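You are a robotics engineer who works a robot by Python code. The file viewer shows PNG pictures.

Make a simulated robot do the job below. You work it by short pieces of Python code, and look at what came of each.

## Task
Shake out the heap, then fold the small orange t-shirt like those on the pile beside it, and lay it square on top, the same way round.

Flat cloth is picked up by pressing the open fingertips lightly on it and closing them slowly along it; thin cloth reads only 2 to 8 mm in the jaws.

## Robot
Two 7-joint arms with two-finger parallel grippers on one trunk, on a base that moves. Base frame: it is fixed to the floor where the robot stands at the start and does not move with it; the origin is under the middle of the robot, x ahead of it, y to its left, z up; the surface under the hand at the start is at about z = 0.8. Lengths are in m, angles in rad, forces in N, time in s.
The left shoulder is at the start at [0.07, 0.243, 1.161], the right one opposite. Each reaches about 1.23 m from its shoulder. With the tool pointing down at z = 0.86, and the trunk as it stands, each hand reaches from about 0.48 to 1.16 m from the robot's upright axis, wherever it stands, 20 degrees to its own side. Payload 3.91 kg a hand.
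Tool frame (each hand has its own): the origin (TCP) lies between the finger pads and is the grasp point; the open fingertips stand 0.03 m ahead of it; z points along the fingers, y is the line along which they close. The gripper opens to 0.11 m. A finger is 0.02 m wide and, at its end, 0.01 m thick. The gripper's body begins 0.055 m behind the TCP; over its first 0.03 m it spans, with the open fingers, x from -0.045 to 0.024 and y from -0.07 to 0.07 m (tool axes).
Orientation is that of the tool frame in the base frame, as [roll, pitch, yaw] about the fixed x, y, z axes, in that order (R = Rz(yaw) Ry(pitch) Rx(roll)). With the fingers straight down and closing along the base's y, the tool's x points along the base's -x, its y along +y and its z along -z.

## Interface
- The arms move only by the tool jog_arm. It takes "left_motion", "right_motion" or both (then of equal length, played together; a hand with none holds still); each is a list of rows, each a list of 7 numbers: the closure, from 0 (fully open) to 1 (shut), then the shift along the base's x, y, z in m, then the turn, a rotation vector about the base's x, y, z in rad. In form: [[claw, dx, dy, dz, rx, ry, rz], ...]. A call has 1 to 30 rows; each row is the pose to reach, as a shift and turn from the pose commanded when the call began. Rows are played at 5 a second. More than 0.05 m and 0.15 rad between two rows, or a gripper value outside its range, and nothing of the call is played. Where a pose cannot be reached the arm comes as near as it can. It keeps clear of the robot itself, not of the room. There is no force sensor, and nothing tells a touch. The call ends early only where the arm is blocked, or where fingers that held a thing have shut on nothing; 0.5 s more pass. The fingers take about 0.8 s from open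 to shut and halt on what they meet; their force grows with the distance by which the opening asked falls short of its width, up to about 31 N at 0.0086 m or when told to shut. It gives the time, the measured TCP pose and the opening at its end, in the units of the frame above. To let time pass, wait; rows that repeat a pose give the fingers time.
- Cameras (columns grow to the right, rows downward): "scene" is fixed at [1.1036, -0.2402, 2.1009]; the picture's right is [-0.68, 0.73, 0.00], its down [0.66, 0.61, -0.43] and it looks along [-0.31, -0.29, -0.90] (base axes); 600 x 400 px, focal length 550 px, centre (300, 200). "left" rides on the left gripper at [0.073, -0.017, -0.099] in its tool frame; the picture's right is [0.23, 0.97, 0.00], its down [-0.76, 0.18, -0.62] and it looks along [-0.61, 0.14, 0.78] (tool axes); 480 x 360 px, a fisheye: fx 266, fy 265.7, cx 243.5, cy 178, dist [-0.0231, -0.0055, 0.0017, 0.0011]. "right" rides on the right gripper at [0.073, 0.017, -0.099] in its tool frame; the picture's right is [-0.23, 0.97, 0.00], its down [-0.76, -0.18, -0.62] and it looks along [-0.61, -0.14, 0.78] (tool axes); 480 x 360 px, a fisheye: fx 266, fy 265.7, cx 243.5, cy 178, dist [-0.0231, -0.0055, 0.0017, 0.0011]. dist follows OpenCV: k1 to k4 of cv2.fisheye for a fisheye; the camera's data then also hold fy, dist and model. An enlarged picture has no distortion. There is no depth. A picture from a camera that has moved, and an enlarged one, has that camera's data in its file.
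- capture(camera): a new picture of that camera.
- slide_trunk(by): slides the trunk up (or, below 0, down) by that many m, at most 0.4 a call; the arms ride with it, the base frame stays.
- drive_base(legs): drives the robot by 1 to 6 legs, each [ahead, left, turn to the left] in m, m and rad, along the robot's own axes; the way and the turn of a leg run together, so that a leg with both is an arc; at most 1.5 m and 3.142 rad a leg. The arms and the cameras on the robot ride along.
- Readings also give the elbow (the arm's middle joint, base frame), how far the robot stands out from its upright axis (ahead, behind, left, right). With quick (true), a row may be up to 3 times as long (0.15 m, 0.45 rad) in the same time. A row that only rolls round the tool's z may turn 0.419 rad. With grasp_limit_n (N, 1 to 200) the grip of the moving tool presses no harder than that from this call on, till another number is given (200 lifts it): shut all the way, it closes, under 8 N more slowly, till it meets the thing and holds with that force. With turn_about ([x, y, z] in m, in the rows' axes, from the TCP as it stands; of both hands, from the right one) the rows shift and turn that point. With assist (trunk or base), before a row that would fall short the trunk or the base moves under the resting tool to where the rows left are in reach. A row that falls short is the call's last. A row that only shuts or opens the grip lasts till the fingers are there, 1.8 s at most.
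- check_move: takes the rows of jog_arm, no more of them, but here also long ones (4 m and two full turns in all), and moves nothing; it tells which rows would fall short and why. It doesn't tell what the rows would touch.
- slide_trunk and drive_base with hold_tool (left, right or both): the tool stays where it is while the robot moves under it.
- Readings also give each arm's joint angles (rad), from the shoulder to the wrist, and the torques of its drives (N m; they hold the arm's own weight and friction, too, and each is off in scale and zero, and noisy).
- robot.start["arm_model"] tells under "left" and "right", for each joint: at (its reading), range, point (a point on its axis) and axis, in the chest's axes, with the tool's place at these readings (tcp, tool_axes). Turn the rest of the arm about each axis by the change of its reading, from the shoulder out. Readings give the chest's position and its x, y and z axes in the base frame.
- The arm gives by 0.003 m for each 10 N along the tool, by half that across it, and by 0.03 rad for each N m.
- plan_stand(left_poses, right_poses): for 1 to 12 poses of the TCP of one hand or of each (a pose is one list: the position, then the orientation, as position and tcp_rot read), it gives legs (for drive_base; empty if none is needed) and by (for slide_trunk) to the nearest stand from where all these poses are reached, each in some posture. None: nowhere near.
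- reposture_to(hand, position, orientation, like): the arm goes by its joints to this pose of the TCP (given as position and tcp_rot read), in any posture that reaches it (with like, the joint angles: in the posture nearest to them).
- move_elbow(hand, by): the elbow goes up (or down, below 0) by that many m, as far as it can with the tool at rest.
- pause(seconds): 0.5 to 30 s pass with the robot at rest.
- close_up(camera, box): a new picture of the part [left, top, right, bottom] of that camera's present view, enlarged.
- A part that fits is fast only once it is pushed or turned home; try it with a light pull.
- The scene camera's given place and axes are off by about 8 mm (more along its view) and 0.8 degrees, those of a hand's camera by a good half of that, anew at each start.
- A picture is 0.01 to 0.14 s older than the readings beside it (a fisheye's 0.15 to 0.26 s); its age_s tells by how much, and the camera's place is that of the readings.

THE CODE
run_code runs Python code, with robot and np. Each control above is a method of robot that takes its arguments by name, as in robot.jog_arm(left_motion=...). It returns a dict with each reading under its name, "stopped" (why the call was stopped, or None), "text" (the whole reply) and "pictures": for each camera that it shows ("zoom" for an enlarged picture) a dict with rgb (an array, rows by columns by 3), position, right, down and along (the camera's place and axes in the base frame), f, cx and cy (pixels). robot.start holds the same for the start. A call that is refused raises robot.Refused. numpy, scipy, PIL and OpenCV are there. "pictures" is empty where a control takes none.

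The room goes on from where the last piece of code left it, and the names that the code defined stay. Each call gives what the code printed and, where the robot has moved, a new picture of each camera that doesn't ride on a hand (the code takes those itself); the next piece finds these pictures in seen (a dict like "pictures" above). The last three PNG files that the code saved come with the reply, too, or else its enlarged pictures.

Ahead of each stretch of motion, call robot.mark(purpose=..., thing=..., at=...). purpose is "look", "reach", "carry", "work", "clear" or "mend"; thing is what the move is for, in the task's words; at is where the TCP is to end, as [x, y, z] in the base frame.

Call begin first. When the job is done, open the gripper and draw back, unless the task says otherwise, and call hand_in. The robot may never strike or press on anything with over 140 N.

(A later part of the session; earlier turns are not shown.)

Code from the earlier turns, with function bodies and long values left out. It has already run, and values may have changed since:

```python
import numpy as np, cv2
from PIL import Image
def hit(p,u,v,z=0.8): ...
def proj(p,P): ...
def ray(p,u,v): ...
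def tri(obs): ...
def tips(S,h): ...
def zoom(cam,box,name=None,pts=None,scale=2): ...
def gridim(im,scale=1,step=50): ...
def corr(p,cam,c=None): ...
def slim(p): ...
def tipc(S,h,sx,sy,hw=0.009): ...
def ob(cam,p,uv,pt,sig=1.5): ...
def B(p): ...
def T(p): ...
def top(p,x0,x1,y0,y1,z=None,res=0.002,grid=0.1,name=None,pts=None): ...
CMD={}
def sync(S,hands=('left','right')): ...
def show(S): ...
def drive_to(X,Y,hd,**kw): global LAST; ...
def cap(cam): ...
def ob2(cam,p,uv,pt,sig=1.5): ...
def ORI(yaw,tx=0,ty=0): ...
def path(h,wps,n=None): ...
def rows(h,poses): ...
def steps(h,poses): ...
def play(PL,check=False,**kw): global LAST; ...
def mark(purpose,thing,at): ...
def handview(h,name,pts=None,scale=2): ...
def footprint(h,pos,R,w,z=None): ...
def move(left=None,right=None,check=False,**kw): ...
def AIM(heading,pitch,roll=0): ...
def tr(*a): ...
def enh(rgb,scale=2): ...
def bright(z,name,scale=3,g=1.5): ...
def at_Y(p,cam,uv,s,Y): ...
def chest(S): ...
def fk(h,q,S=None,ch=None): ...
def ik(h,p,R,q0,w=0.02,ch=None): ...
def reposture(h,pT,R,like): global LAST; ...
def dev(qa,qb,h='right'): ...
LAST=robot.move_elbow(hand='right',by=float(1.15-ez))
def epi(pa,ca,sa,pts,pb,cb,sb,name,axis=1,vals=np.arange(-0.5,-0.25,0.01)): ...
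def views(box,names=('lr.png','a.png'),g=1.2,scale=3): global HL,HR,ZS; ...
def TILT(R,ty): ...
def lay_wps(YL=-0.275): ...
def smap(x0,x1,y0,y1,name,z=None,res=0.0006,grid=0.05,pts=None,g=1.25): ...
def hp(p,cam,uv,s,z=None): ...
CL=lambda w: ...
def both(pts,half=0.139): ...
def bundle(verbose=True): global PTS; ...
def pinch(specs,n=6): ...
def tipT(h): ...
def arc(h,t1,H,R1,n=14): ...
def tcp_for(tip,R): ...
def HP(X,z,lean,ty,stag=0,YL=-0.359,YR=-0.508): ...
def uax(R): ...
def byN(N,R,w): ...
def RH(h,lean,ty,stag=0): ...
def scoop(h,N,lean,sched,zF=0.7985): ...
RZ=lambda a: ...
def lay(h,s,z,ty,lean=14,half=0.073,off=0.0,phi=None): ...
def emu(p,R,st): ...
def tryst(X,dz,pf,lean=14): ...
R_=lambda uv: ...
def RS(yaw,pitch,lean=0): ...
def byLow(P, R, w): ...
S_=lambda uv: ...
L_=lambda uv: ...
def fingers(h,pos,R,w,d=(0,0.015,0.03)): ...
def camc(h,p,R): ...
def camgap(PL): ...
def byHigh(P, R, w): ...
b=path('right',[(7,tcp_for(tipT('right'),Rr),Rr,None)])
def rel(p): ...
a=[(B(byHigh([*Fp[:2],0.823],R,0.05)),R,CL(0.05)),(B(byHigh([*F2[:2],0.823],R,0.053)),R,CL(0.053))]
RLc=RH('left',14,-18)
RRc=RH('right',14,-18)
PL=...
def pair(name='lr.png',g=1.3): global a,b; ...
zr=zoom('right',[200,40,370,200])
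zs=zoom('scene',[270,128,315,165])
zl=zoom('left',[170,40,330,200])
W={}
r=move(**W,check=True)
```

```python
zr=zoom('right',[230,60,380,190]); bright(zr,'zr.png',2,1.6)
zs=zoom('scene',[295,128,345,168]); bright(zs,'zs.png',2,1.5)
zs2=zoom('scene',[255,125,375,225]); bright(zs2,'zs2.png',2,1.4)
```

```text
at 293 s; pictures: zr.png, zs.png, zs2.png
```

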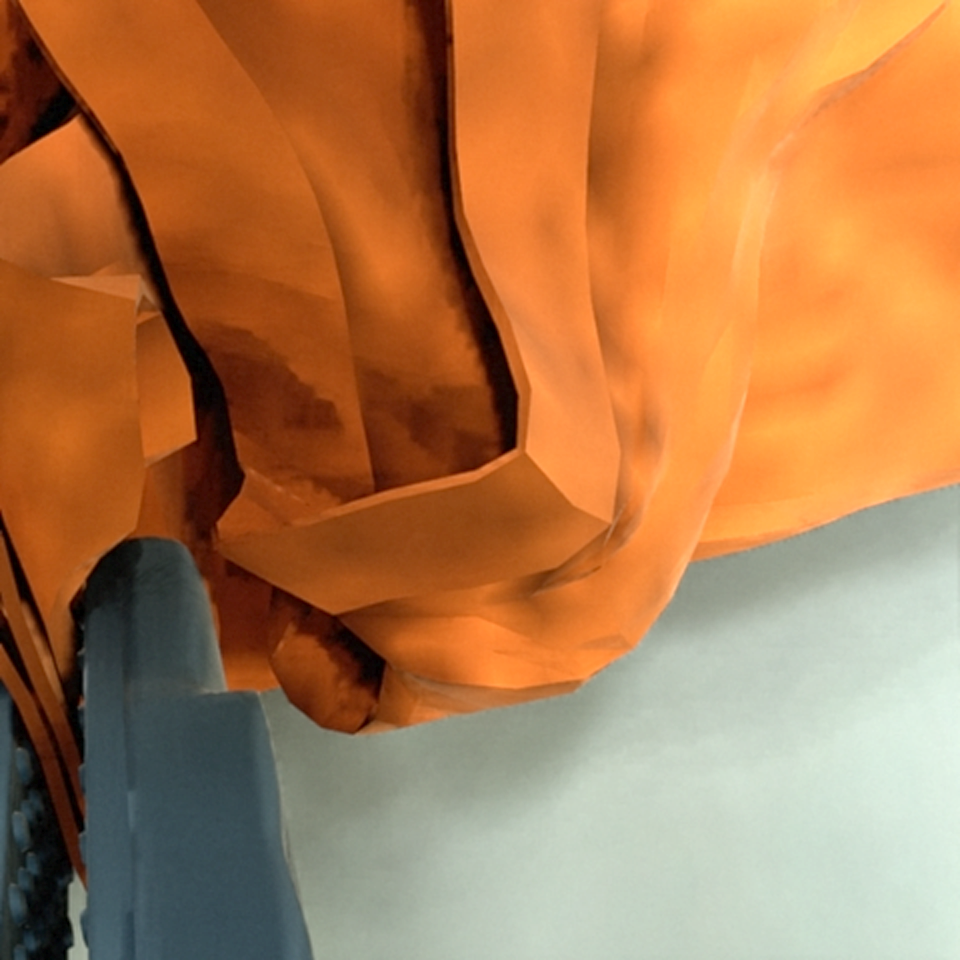

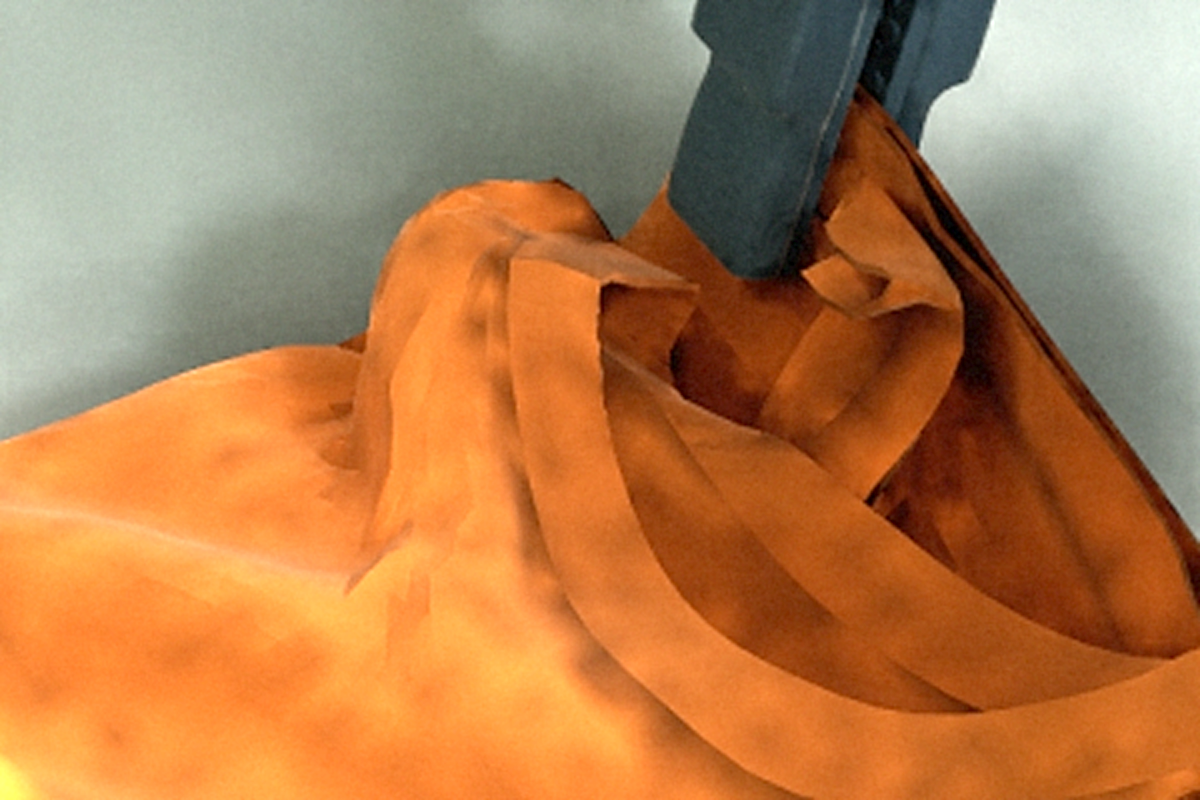

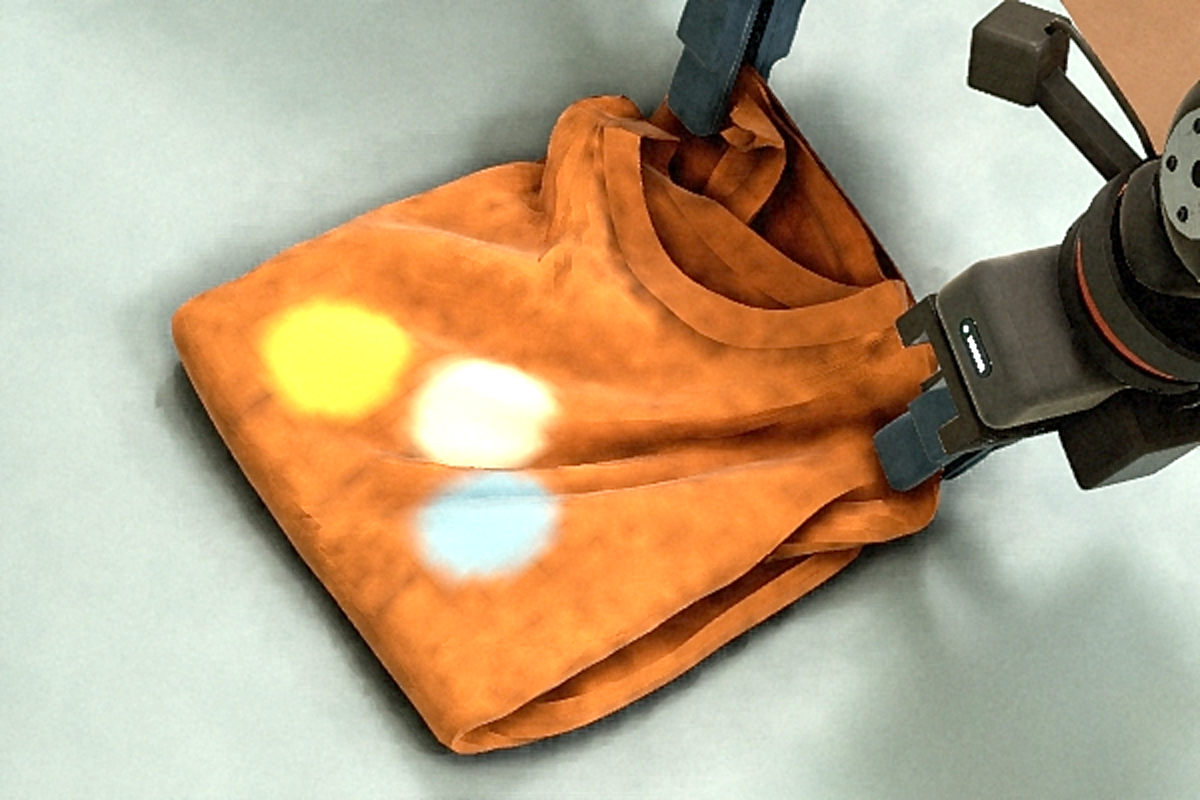

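```python
S_=lambda uv:(zs,'scene',2,uv); R_=lambda uv:(zr,'right',2,uv)
for nm,s,r_ in [('collar kink in',(602,286),(522,449)),('collar kink out',(512,258),(610,521)),('collar tip',(698,288),(216,547)),('collar base',(612,242),(335,613)),('corner',(557,178),(355,733)),('ridge end',(350,590),(772,160)),('bulge',(440,200),(632,648))]:
    print(nm,tr(S_(s),R_(r_)))
S2=lambda uv:(zs2,'scene',2,uv)
print('L collar tip',tr(S2((903,282)),(a,'left',2,(548,150))), tr(S2((903,282)),(a,'left',2,(503,150))))
print('cream',tr(S2((487,413)),(a,'left',2,(195,45))), 'blue',tr(S2((487,525)),(a,'left',2,(150,135))),'yellow',tr(S2((335,358)),(b,'right',2,(858,105))))
print('fold R',tr(S2((178,318)),(b,'right',2,(893,190))),'fold L',tr(S2((458,748)),(a,'left',2,(115,255))))
```

```text
collar kink in (array([ 0.175, -0.45 ,  0.846]), array([0.0007, 0.0007]))
collar kink out (array([ 0.183, -0.46 ,  0.846]), array([0.0004, 0.0004]))
collar tip (array([ 0.155, -0.458,  0.821]), array([0.0006, 0.0006]))
collar base (array([ 0.164, -0.466,  0.827]), array([0.0005, 0.0005]))
corner (array([ 0.166, -0.48 ,  0.825]), array([0.0007, 0.0007]))
ridge end (array([ 0.22 , -0.435,  0.825]), array([0.0014, 0.0014]))
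bulge (array([ 0.187, -0.473,  0.843]), array([0.0003, 0.0003]))
L collar tip (array([ 0.121, -0.363,  0.846]), array([0.0004, 0.0004])) (array([ 0.127, -0.359,  0.858]), array([0.0017, 0.0017]))
cream (array([ 0.262, -0.384,  0.83 ]), array([0.0018, 0.0018])) blue (array([ 0.28 , -0.347,  0.832]), array([0.0011, 0.0011])) yellow (array([ 0.299, -0.427,  0.832]), array([0.0013, 0.0013]))
fold R (array([ 0.338, -0.467,  0.825]), array([0.0014, 0.0014])) fold L (array([ 0.321, -0.285,  0.82 ]), array([0.0006, 0.0006]))
at 293 s; pictures: none, as the robot has not moved
```

```python
def RSr(yaw,pitch,lean=0): return RZ(np.radians(yaw))@RH('right',lean,-pitch)
R0_=CMD['right'][1]; t0=tipT('right'); Rg=RSr(0,26,12); w=0.036
Pn=np.array([0.154,-0.471,0.8145])
W=[(1,tcp_for(t0+[0,0,-0.004],R0_),None,CL(0.006)),(3,tcp_for(t0+[-0.007,0,-0.006],R0_),None,CL(0.02)),(6,tcp_for(t0+[-0.02,-0.003,0.028],R0_),None,CL(0.026)),(9,byLow(Pn+[-0.008,0,0.03],Rg,w),Rg,CL(w)),(13,byLow(Pn,Rg,w),Rg,CL(w))]
PL={'right':path('right',W)}; print(camgap(PL))
r=play({h:list(v) for h,v in PL.items()},check=True)
if 'every row' in r['text'] and camgap(PL)>0.045:
    mark('mend','orange t-shirt: reach for the slipped right shoulder',W[-1][1])
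    play(PL)
    zr=zoom('right',[160,50,340,210]); bright(zr,'zr.png',2,1.6)
    zs=zoom('scene',[290,123,350,173]); bright(zs,'zs.png',2,1.5)
```

```text
0.06
right rows 13 max step 0.019 m 0.038 rad
every row is in reach
right rows 13 max step 0.019 m 0.038 rad
left T [ 0.1278 -0.3088  0.8485] w 0.0077 err [-0.0005  0.0023  0.0015] elbowT [0.03 0.2  1.22] q [ 1.77  0.84 -2.15  2.44 -2.3   1.    0.21]
right T [ 0.1568 -0.4764  0.8495] w 0.0355 err [-0.0002  0.001   0.0007] elbowT [ 0.1  -0.98  1.22] q [ 1.74  0.67 -2.1   2.37 -2.33  1.09  0.34]
stopped None clock 296.1 chest z 1.1602
at 296 s; pictures: scene, zr.png, zs.png
```

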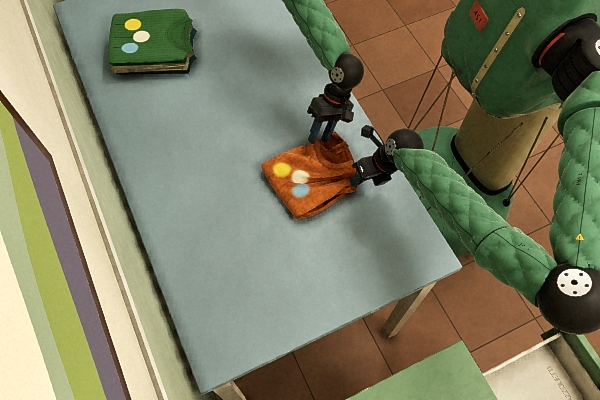

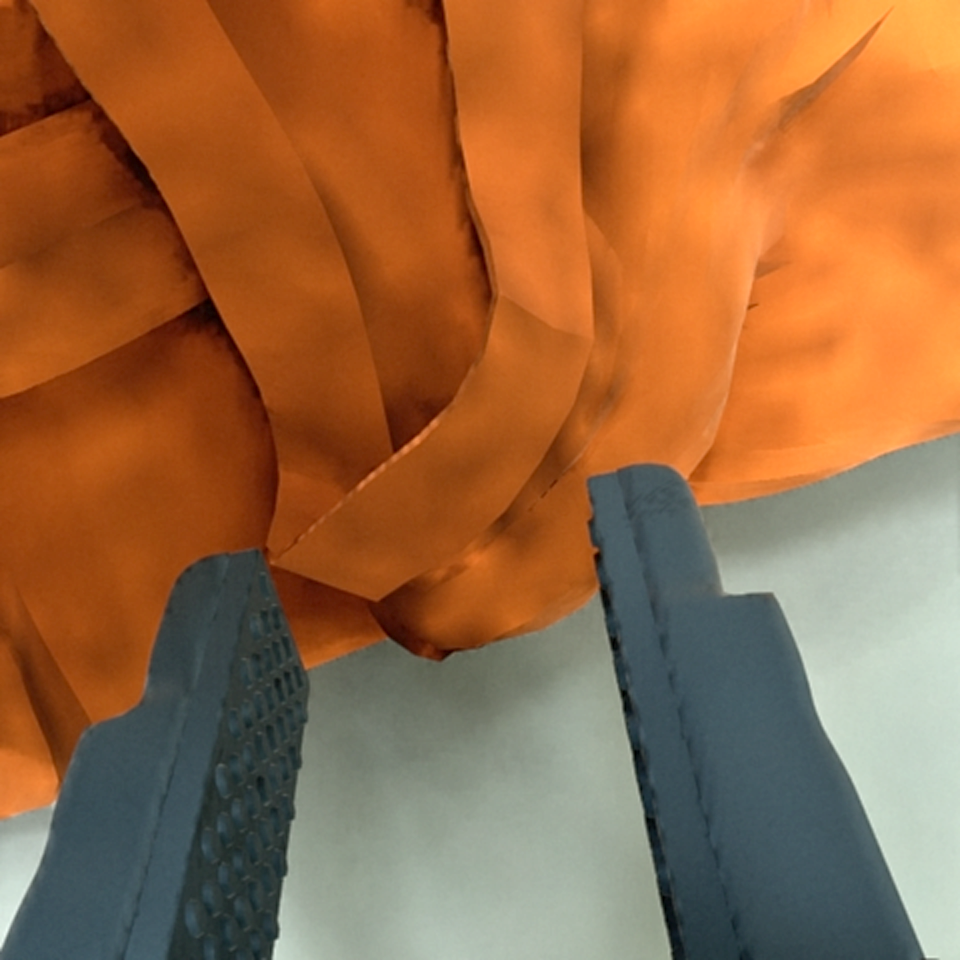

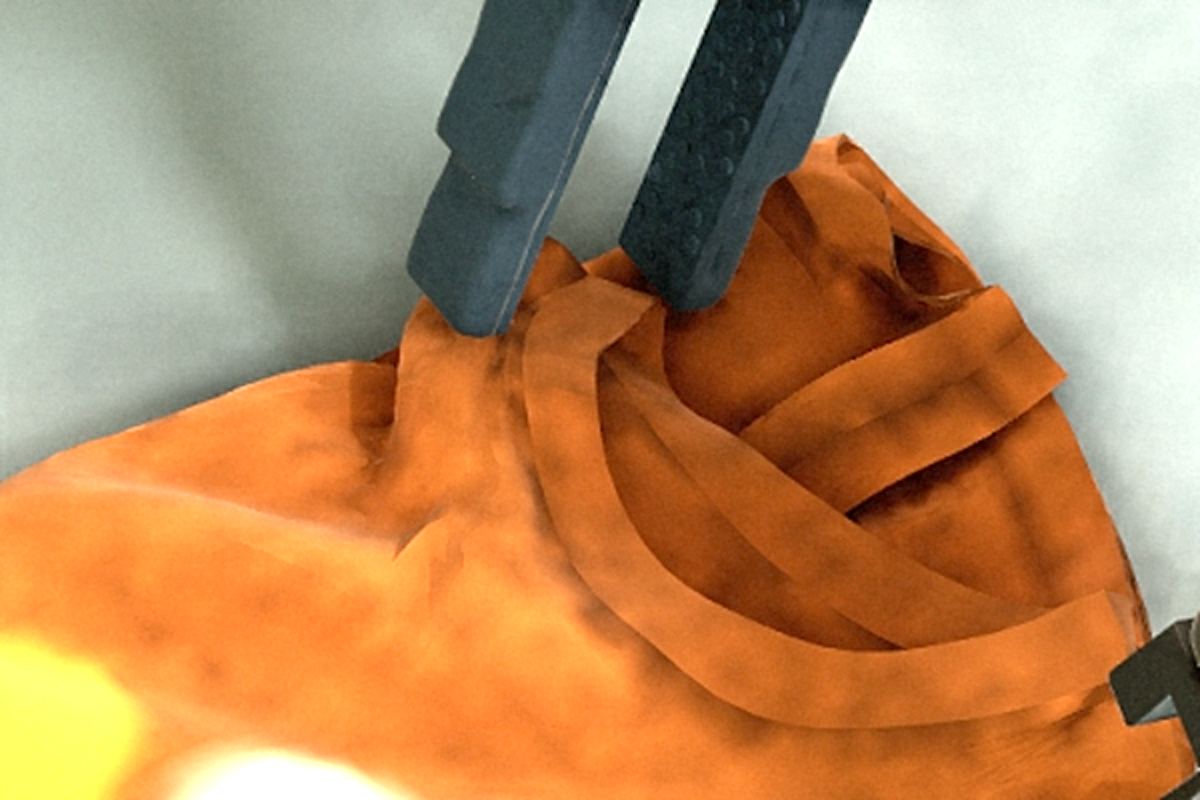

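```python
S_=lambda uv:(zs,'scene',2,uv); R_=lambda uv:(zr,'right',2,uv)
for nm,s,r_ in [('collar kink in',(600,352),(498,296)),('collar tip',(657,298),(272,562)),('collar base',(588,276),(378,600)),('corner',(550,238),(440,660))]:
    print(nm,tr(S_(s),R_(r_)))
print('hem corner',hp(zs,'scene',(845,135),2,0.815),hp(zs,'scene',(845,135),2,0.825),'edge',hp(zr,'right',(340,655),2,0.805))
```

```text
collar kink in (array([ 0.177, -0.442,  0.842]), array([0.0025, 0.0025]))
collar tip (array([ 0.154, -0.465,  0.812]), array([0.0006, 0.0006]))
collar base (array([ 0.164, -0.472,  0.816]), array([0.0003, 0.0003]))
corner (array([ 0.168, -0.48 ,  0.821]), array([0.0001, 0.0001]))
hem corner [ 0.1113 -0.4794  0.815 ] [ 0.1148 -0.474   0.825 ] edge [ 0.1605 -0.481   0.805 ]
at 296 s; pictures: none, as the robot has not moved
```

```python
a_=[]; Pf=np.array([0.187,-0.4735,0.8165])
for w,pt,z in [(0.038,19,0.8235),(0.038,12,0.8185),(0.033,11,0.8165),(0.027,11,0.8155),(0.021,11,0.815),(0.015,11,0.8145),(0.009,11,0.8145),(0.003,11,0.8145),(0,11,0.8145),(0,11,0.8145),(0,11,0.8145)]:
    R=RSr(0,pt,11); a_.append((B(byHigh([Pf[0],Pf[1],z],R,max(w,0.006))),R,CL(w)))
PL={'right':a_}; print(camgap(PL))
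play(PL)
zr=zoom('right',[160,50,340,210]); bright(zr,'z0.png',2,1.6)
if LAST['right_width']>0.002:
    t0=tipT('right'); R=RSr(0,16,13)
    move(right=[(4,tcp_for(t0+[-0.012,0,0.032],R),R,None)])
    zr=zoom('right',[130,30,360,220]); bright(zr,'zr.png',2,1.6)
    zs=zoom('scene',[290,123,350,173]); bright(zs,'zs.png',2,1.5)
```

```text
0.072
right rows 11 max step 0.005 m 0.123 rad
left T [ 0.1278 -0.3087  0.8485] w 0.0077 err [-0.0005  0.0024  0.0015] elbowT [0.03 0.2  1.22] q [ 1.77  0.84 -2.15  2.44 -2.3   1.    0.21]
right T [ 0.178  -0.4788  0.8437] w 0.0048 err [-0.0002  0.0006  0.0009] elbowT [ 0.1  -0.97  1.24] q [ 1.78  0.66 -2.1   2.25 -1.92  0.98  0.11]
stopped None clock 303.4 chest z 1.1595
right rows 4 max step 0.012 m 0.032 rad
left T [ 0.1278 -0.3087  0.8485] w 0.0077 err [-0.0005  0.0024  0.0015] elbowT [0.03 0.2  1.22] q [ 1.77  0.84 -2.15  2.44 -2.3   1.    0.21]
right T [ 0.1637 -0.4798  0.8749] w 0.0048 err [-0.0001  0.0006  0.0009] elbowT [ 0.09 -0.99  1.25] q [ 1.82  0.69 -2.08  2.33 -2.03  0.99  0.18]
stopped None clock 304.7 chest z 1.1604
at 305 s; pictures: scene, z0.png, zr.png, zs.png
```

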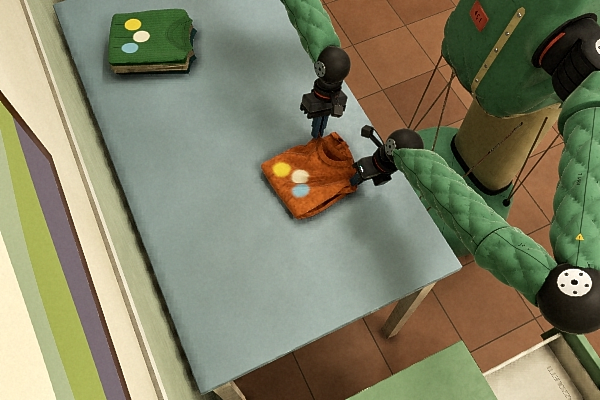

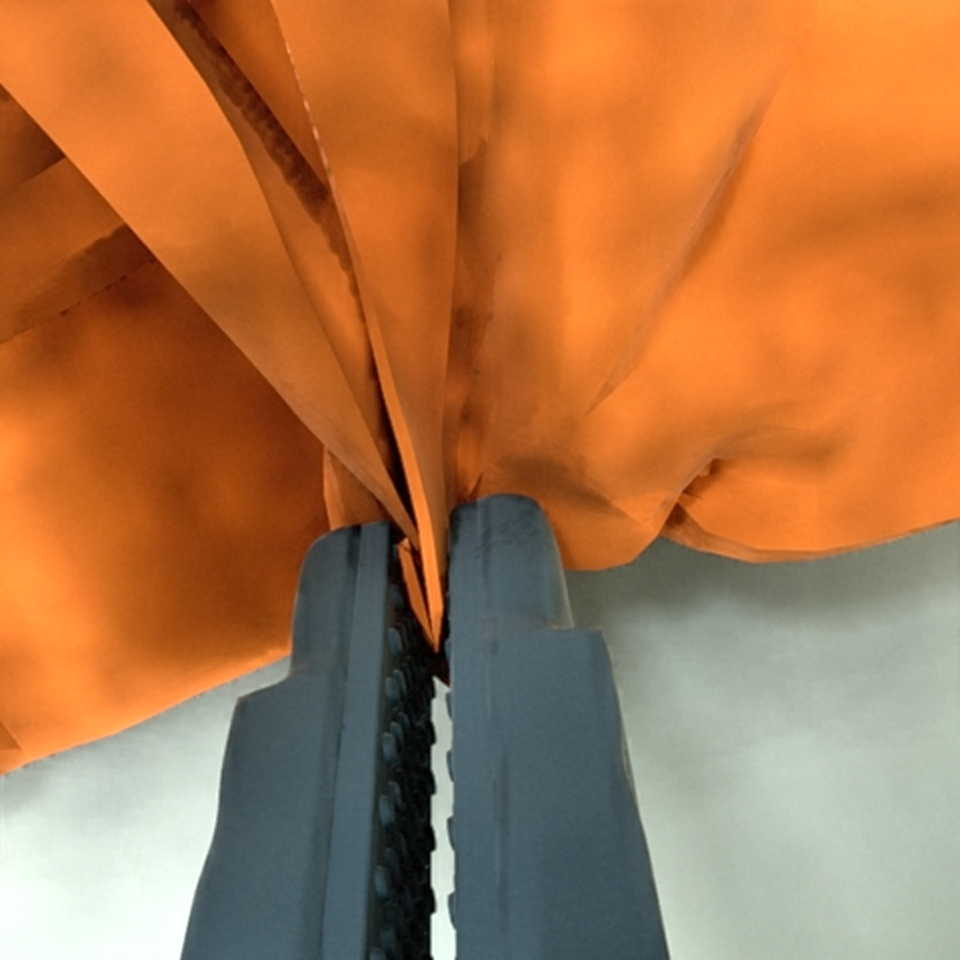

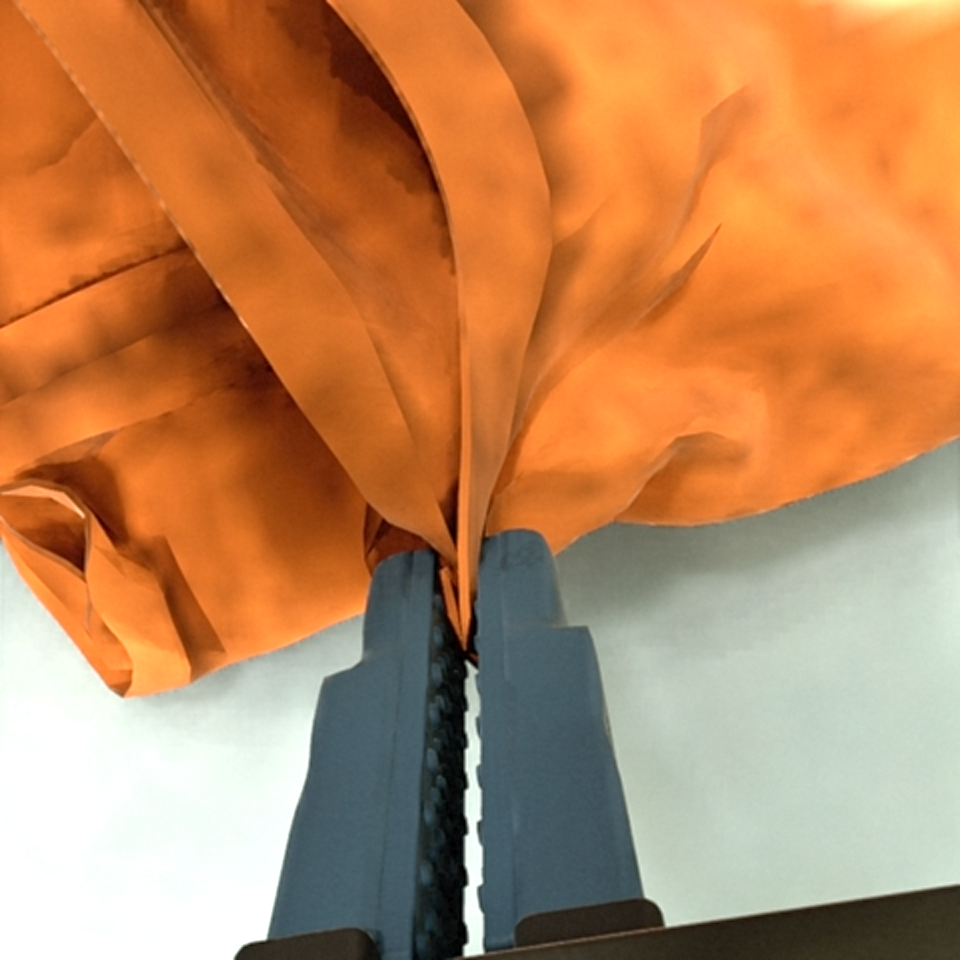

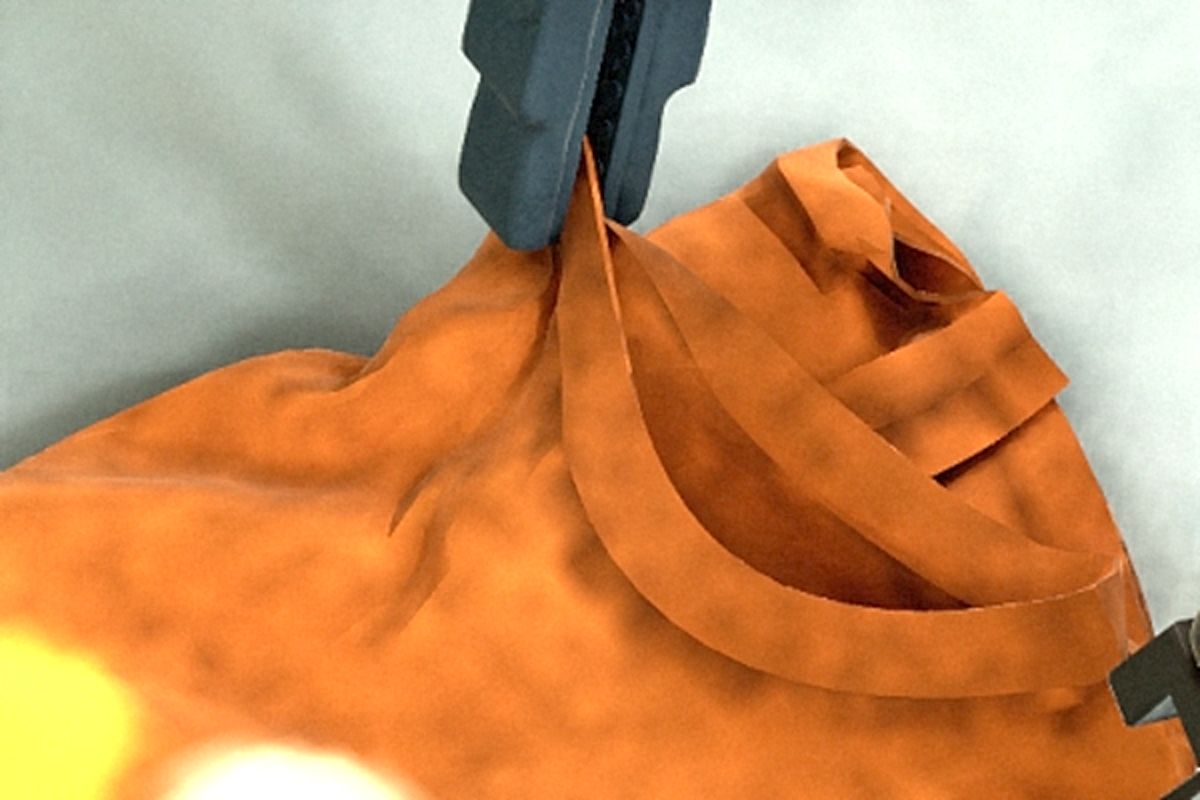

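```python
R1=RSr(0,18,14); R2=RSr(0,14,8)
RLo=RH('left',26,-4); tl=tipT('left')
PL={'right':path('right',[(4,tcp_for([0.15,-0.474,0.862],R1),R1,None),(7,tcp_for([0.137,-0.466,0.845],R1),R1,None),(11,tcp_for([0.139,-0.448,0.822],R2),R2,None)]),
    'left':path('left',[(7,tcp_for(tl,RLo),RLo,None)])}
print(camgap(PL))
r=play({h:list(v) for h,v in PL.items()},check=True)
if 'every row' in r['text'] and camgap(PL)>0.055:
    mark('mend','orange t-shirt: bring the right shoulder back over the hem',tcp_for([0.139,-0.448,0.822],R2))
    play(PL)
    zr=zoom('right',[130,30,360,220]); bright(zr,'zr.png',2,1.6)
    smap(0.05,0.4,-0.56,-0.24,'s.png',z=0.82,res=0.0003)
```

```text
0.067
right rows 11 max step 0.010 m 0.043 rad
left rows 11 max step 0.002 m 0.076 rad
every row is in reach
right rows 11 max step 0.010 m 0.043 rad
left rows 11 max step 0.002 m 0.076 rad
left T [ 0.137  -0.3026  0.8484] w 0.0074 err [-0.0002  0.0025  0.0015] elbowT [0.   0.22 1.23] q [ 1.81  0.9  -2.17  2.32 -1.74  0.71 -0.19]
right T [ 0.1316 -0.4519  0.8506] w 0.0048 err [-0.0001  0.0003 -0.0002] elbowT [ 0.12 -0.93  1.24] q [ 1.79  0.58 -2.09  2.34 -2.03  1.08  0.3 ]
stopped None clock 307.9 chest z 1.1601
at 308 s; pictures: scene, zr.png, s.png
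```

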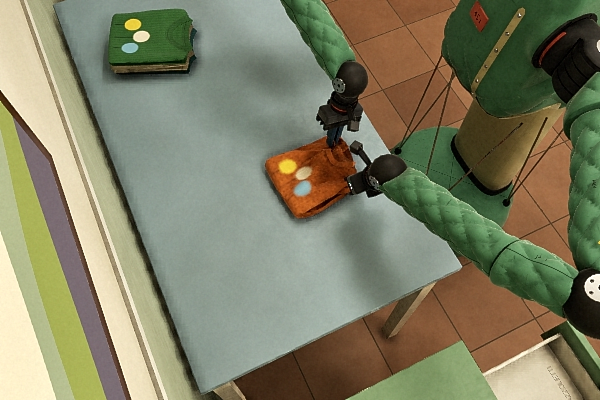

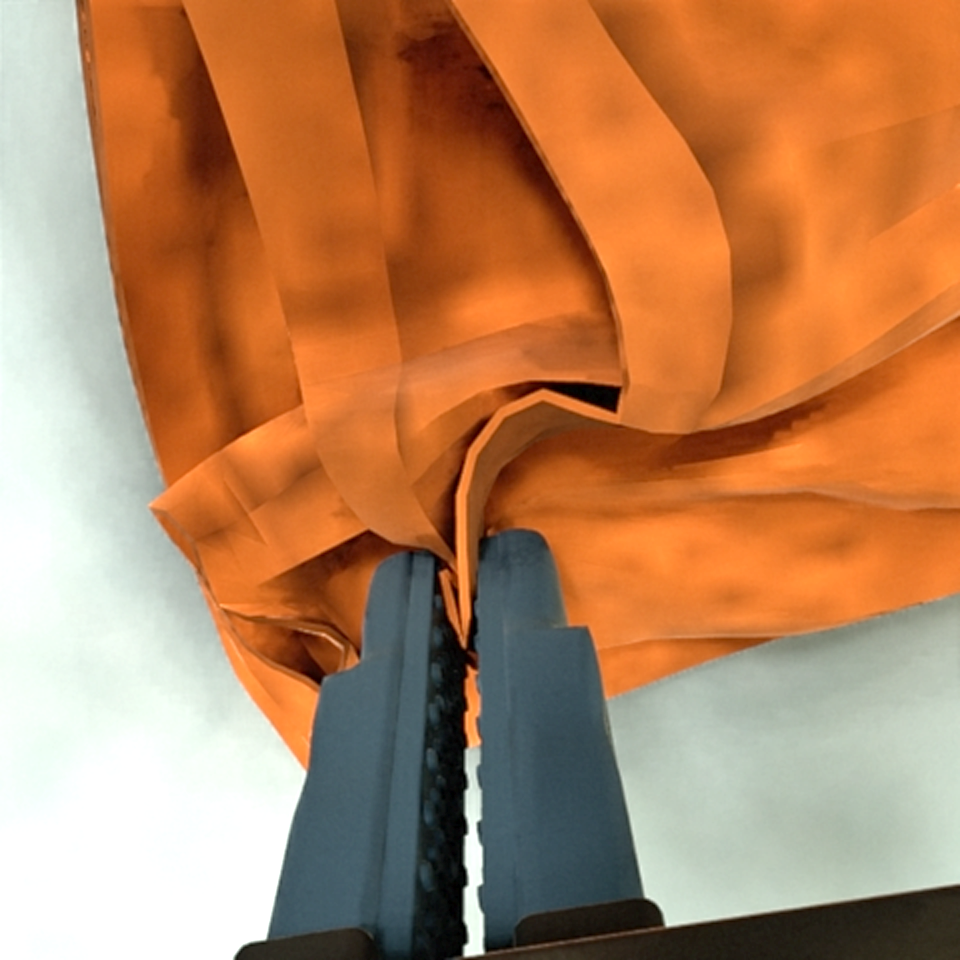

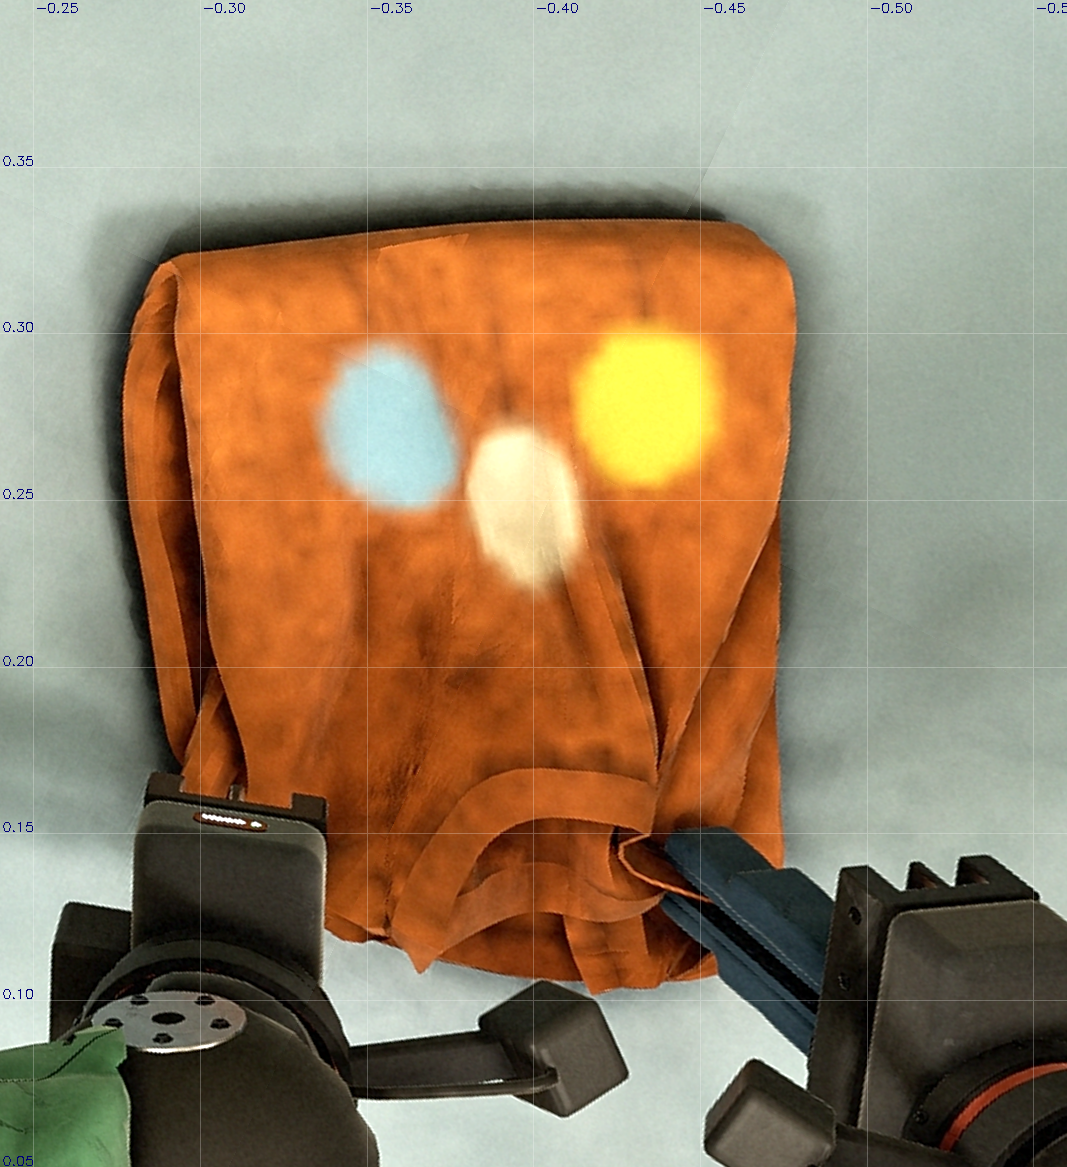

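```python
Fr=np.array([0.1425,-0.4645,0.818]); R=RSr(0,13,2)
a_=path('right',[(2,tcp_for([0.14,-0.457,0.828],RSr(0,14,5)),RSr(0,14,5),None),(5,byHigh(Fr,R,0.005),R,None)])
for w in (0.014,0.024,0.034,0.044,0.052): a_.append((B(byHigh(Fr+[0,0,0.003],R,w)),R,CL(w)))
a_.append((B(byHigh(Fr-[0,0,0.002],R,0.052)),R,CL(0.052)))
PL={'right':a_}; print(camgap(PL))
r=play({h:list(v) for h,v in PL.items()},check=True)
if 'every row' in r['text'] and camgap(PL)>0.055:
    mark('mend','orange t-shirt: gather right shoulder and hem',byHigh(Fr,R,0.008))
    play(PL)
    zr=zoom('right',[140,50,330,210]); bright(zr,'zr.png',2,1.6)
    zs=zoom('scene',[300,123,360,173]); bright(zs,'zs.png',2,1.5)
```

```text
0.067
right rows 11 max step 0.005 m 0.029 rad
every row is in reach
right rows 11 max step 0.005 m 0.029 rad
left T [ 0.137  -0.3027  0.8484] w 0.0074 err [-0.0003  0.0024  0.0015] elbowT [0.   0.22 1.23] q [ 1.81  0.9  -2.17  2.32 -1.74  0.71 -0.19]
right T [ 0.1105 -0.4651  0.8396] w 0.0518 err [0.0002 0.0004 0.0002] elbowT [ 0.13 -0.92  1.25] q [ 1.8   0.54 -2.12  2.36 -2.    1.16  0.34]
stopped None clock 310.6 chest z 1.1602
at 311 s; pictures: scene, zr.png, zs.png
```

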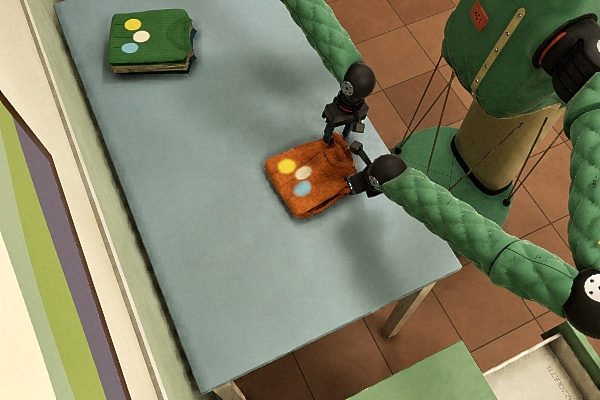

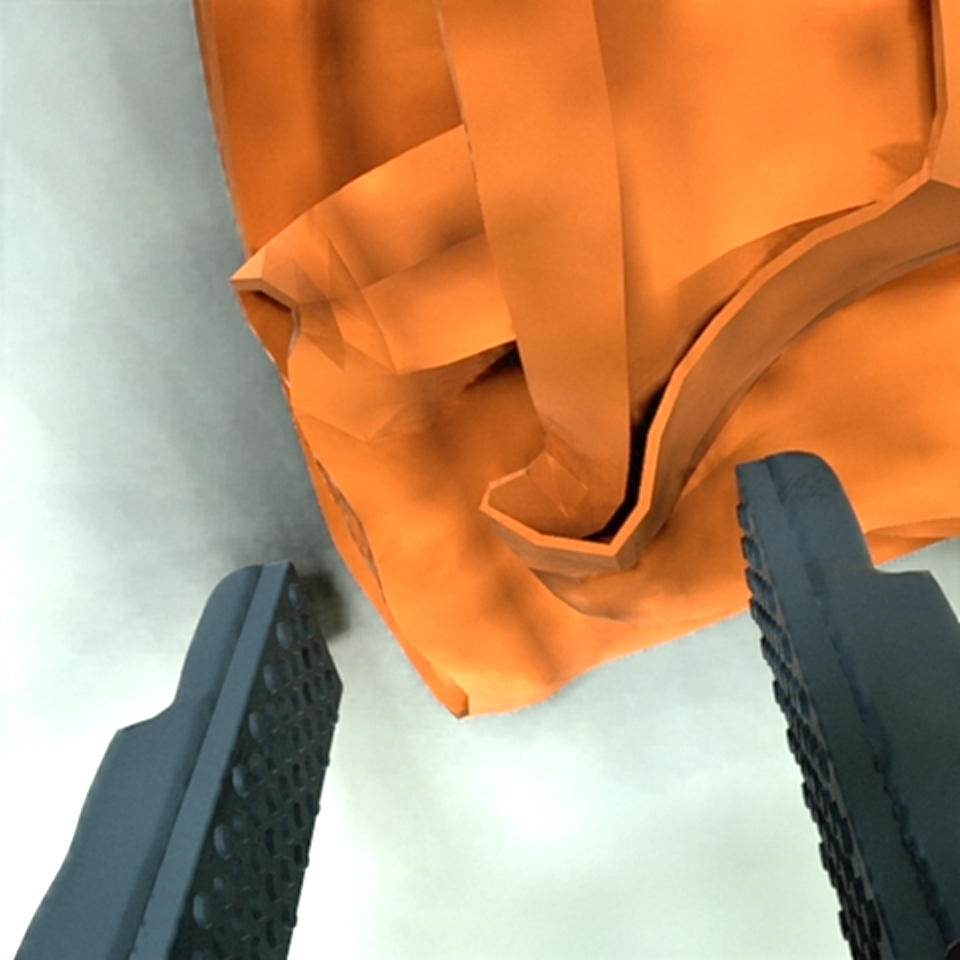

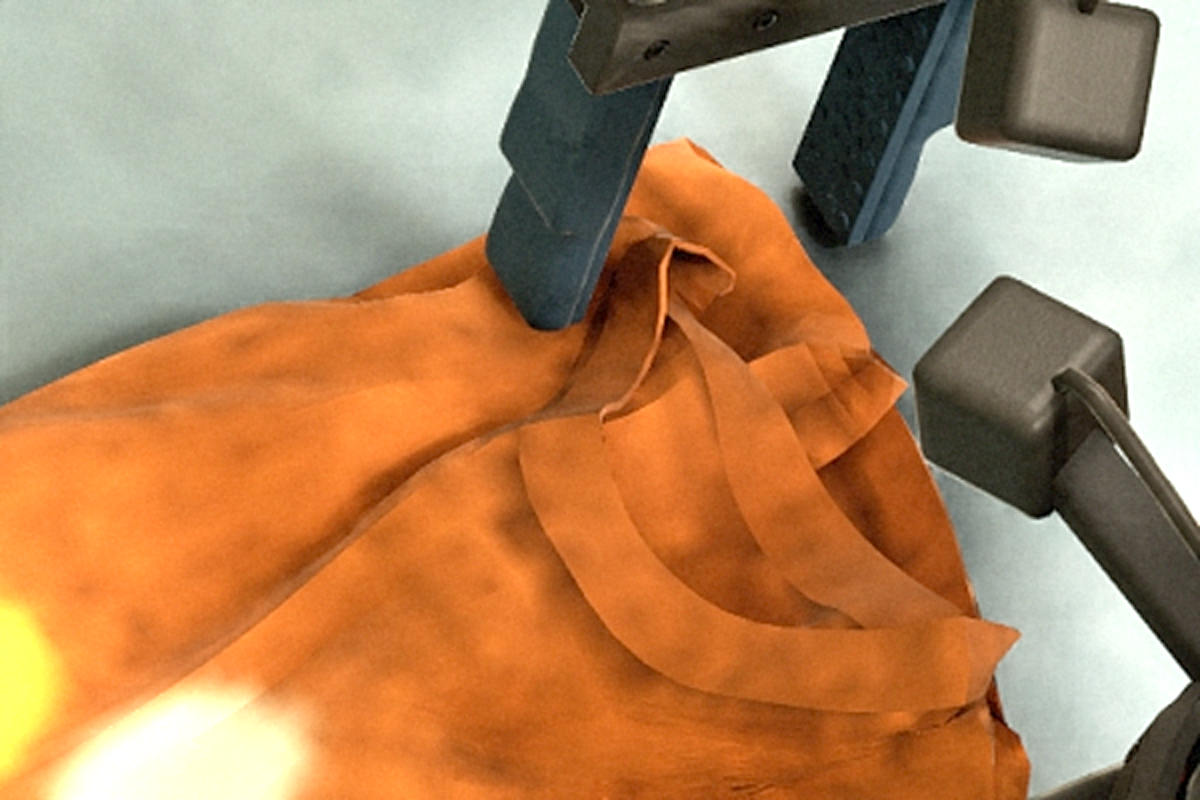

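```python
a_=[]
for w,pt in [(0.052,13),(0.052,13),(0.046,13),(0.040,14),(0.034,15),(0.028,17),(0.022,20),(0.017,23),(0.012,24),(0.006,24),(0,24),(0,24),(0,24)]:
    R=RSr(0,pt,2); s=np.sin(np.radians(pt)); we=max(w,0.012)
    a_.append((B(byHigh([Fr[0]+0.001,Fr[1]+0.001,0.7983+0.005*s+we*s],R,we)),R,CL(w)))
PL={'right':a_}; print(camgap(PL))
r=play({'right':list(a_)},check=True)
if 'every row' in r['text'] and camgap(PL)>0.055:
    play(PL)
    zr=zoom('right',[140,50,330,210]); bright(zr,'zr.png',2,1.6)
    zs=zoom('scene',[300,123,360,173]); bright(zs,'zs.png',2,1.5)
```

```text
0.08
right rows 13 max step 0.005 m 0.052 rad
every row is in reach
right rows 13 max step 0.005 m 0.052 rad
left T [ 0.1369 -0.3027  0.8486] w 0.0074 err [-0.0004  0.0024  0.0017] elbowT [0.   0.22 1.23] q [ 1.81  0.9  -2.17  2.32 -1.74  0.71 -0.2 ]
right T [ 0.1236 -0.4636  0.8334] w 0.008 err [-0.0018  0.0016  0.0032] elbowT [ 0.14 -0.9   1.24] q [ 1.78  0.51 -2.15  2.38 -2.24  1.25  0.48]
stopped None clock 318.3 chest z 1.1598
at 318 s; pictures: scene, zr.png, zs.png
```

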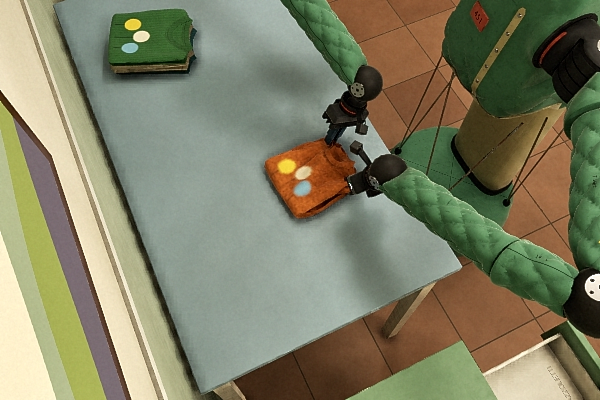

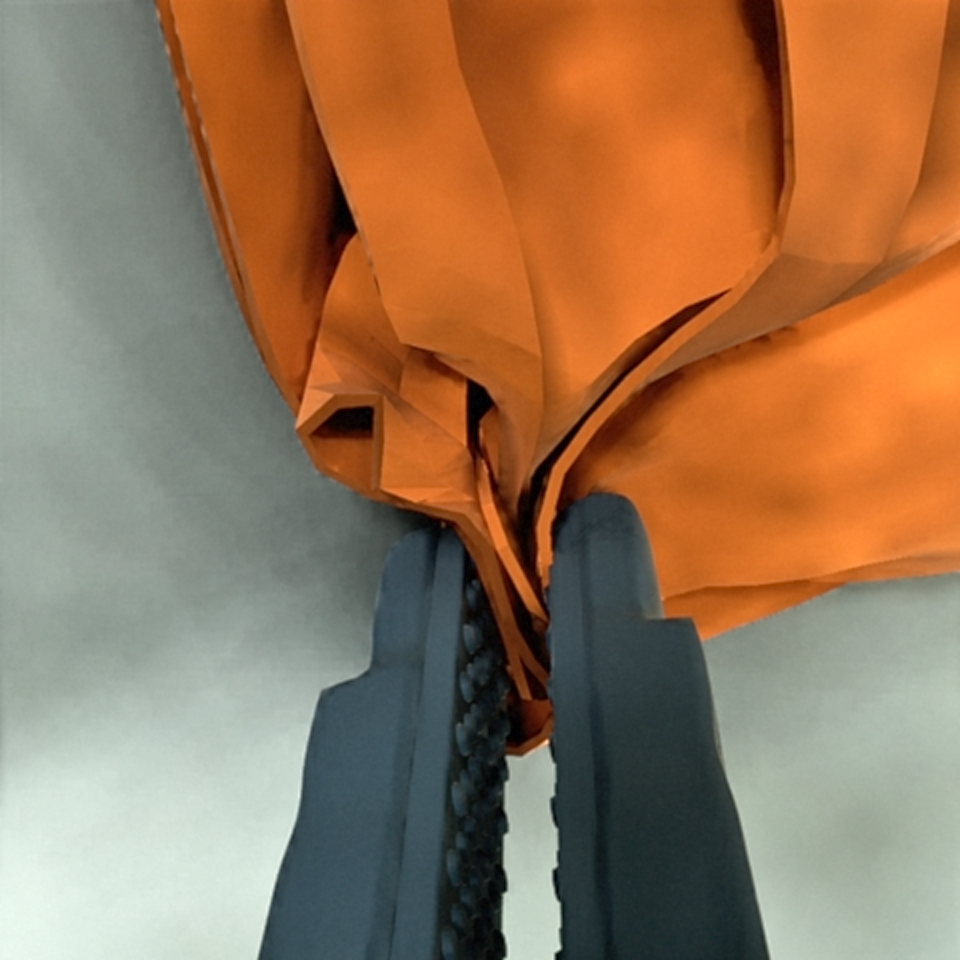

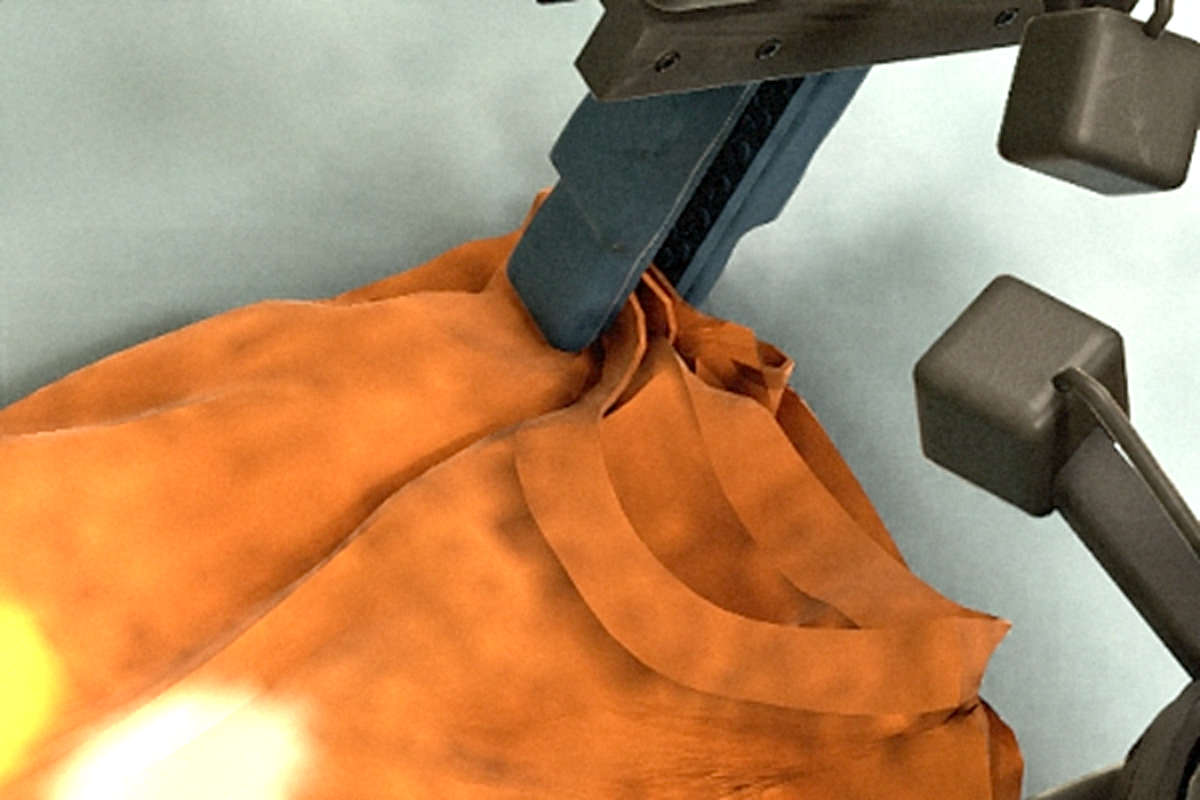

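```python
RLc=RH('left',14,-18); RRc=RH('right',14,-18)
PL={'left':path('left',[(4,tcp_for([0.143,-0.318,0.85],RH('left',22,-9)),RH('left',22,-9),None),(11,tcp_for([0.19,-0.3165,0.955],RLc),RLc,None)]),
    'right':path('right',[(4,tcp_for([0.142,-0.464,0.846],RH('right',8,-22)),RH('right',8,-22),None),(11,tcp_for([0.19,-0.4645,0.955],RRc),RRc,None)])}
print(camgap(PL))
r=play({h:list(v) for h,v in PL.items()},check=True)
if 'every row' in r['text'] and camgap(PL)>0.055:
    mark('carry','folded orange t-shirt',tcp_for([0.19,-0.4645,0.955],RRc))
    play(PL); pair()
    zs=zoom('scene',[250,100,360,220]); bright(zs,'zs.png',2.3,1.5)
```

```text
0.062
left rows 11 max step 0.022 m 0.040 rad
right rows 11 max step 0.023 m 0.034 rad
every row is in reach
left rows 11 max step 0.022 m 0.040 rad
right rows 11 max step 0.023 m 0.034 rad
left T [ 0.18   -0.3072  0.9845] w 0.0074 err [-0.0002  0.0023  0.0018] elbowT [-0.    0.2   1.32] q [ 2.04  0.84 -2.09  2.36 -1.77  0.97 -0.07]
right T [ 0.1815 -0.4716  0.9825] w 0.0048 err [ 0.0005  0.     -0.0002] elbowT [ 0.06 -0.99  1.32] q [ 1.98  0.7  -2.01  2.33 -1.81  1.    0.09]
stopped None clock 320.9 chest z 1.1598
at 321 s; pictures: scene, lr.png, zs.png
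```

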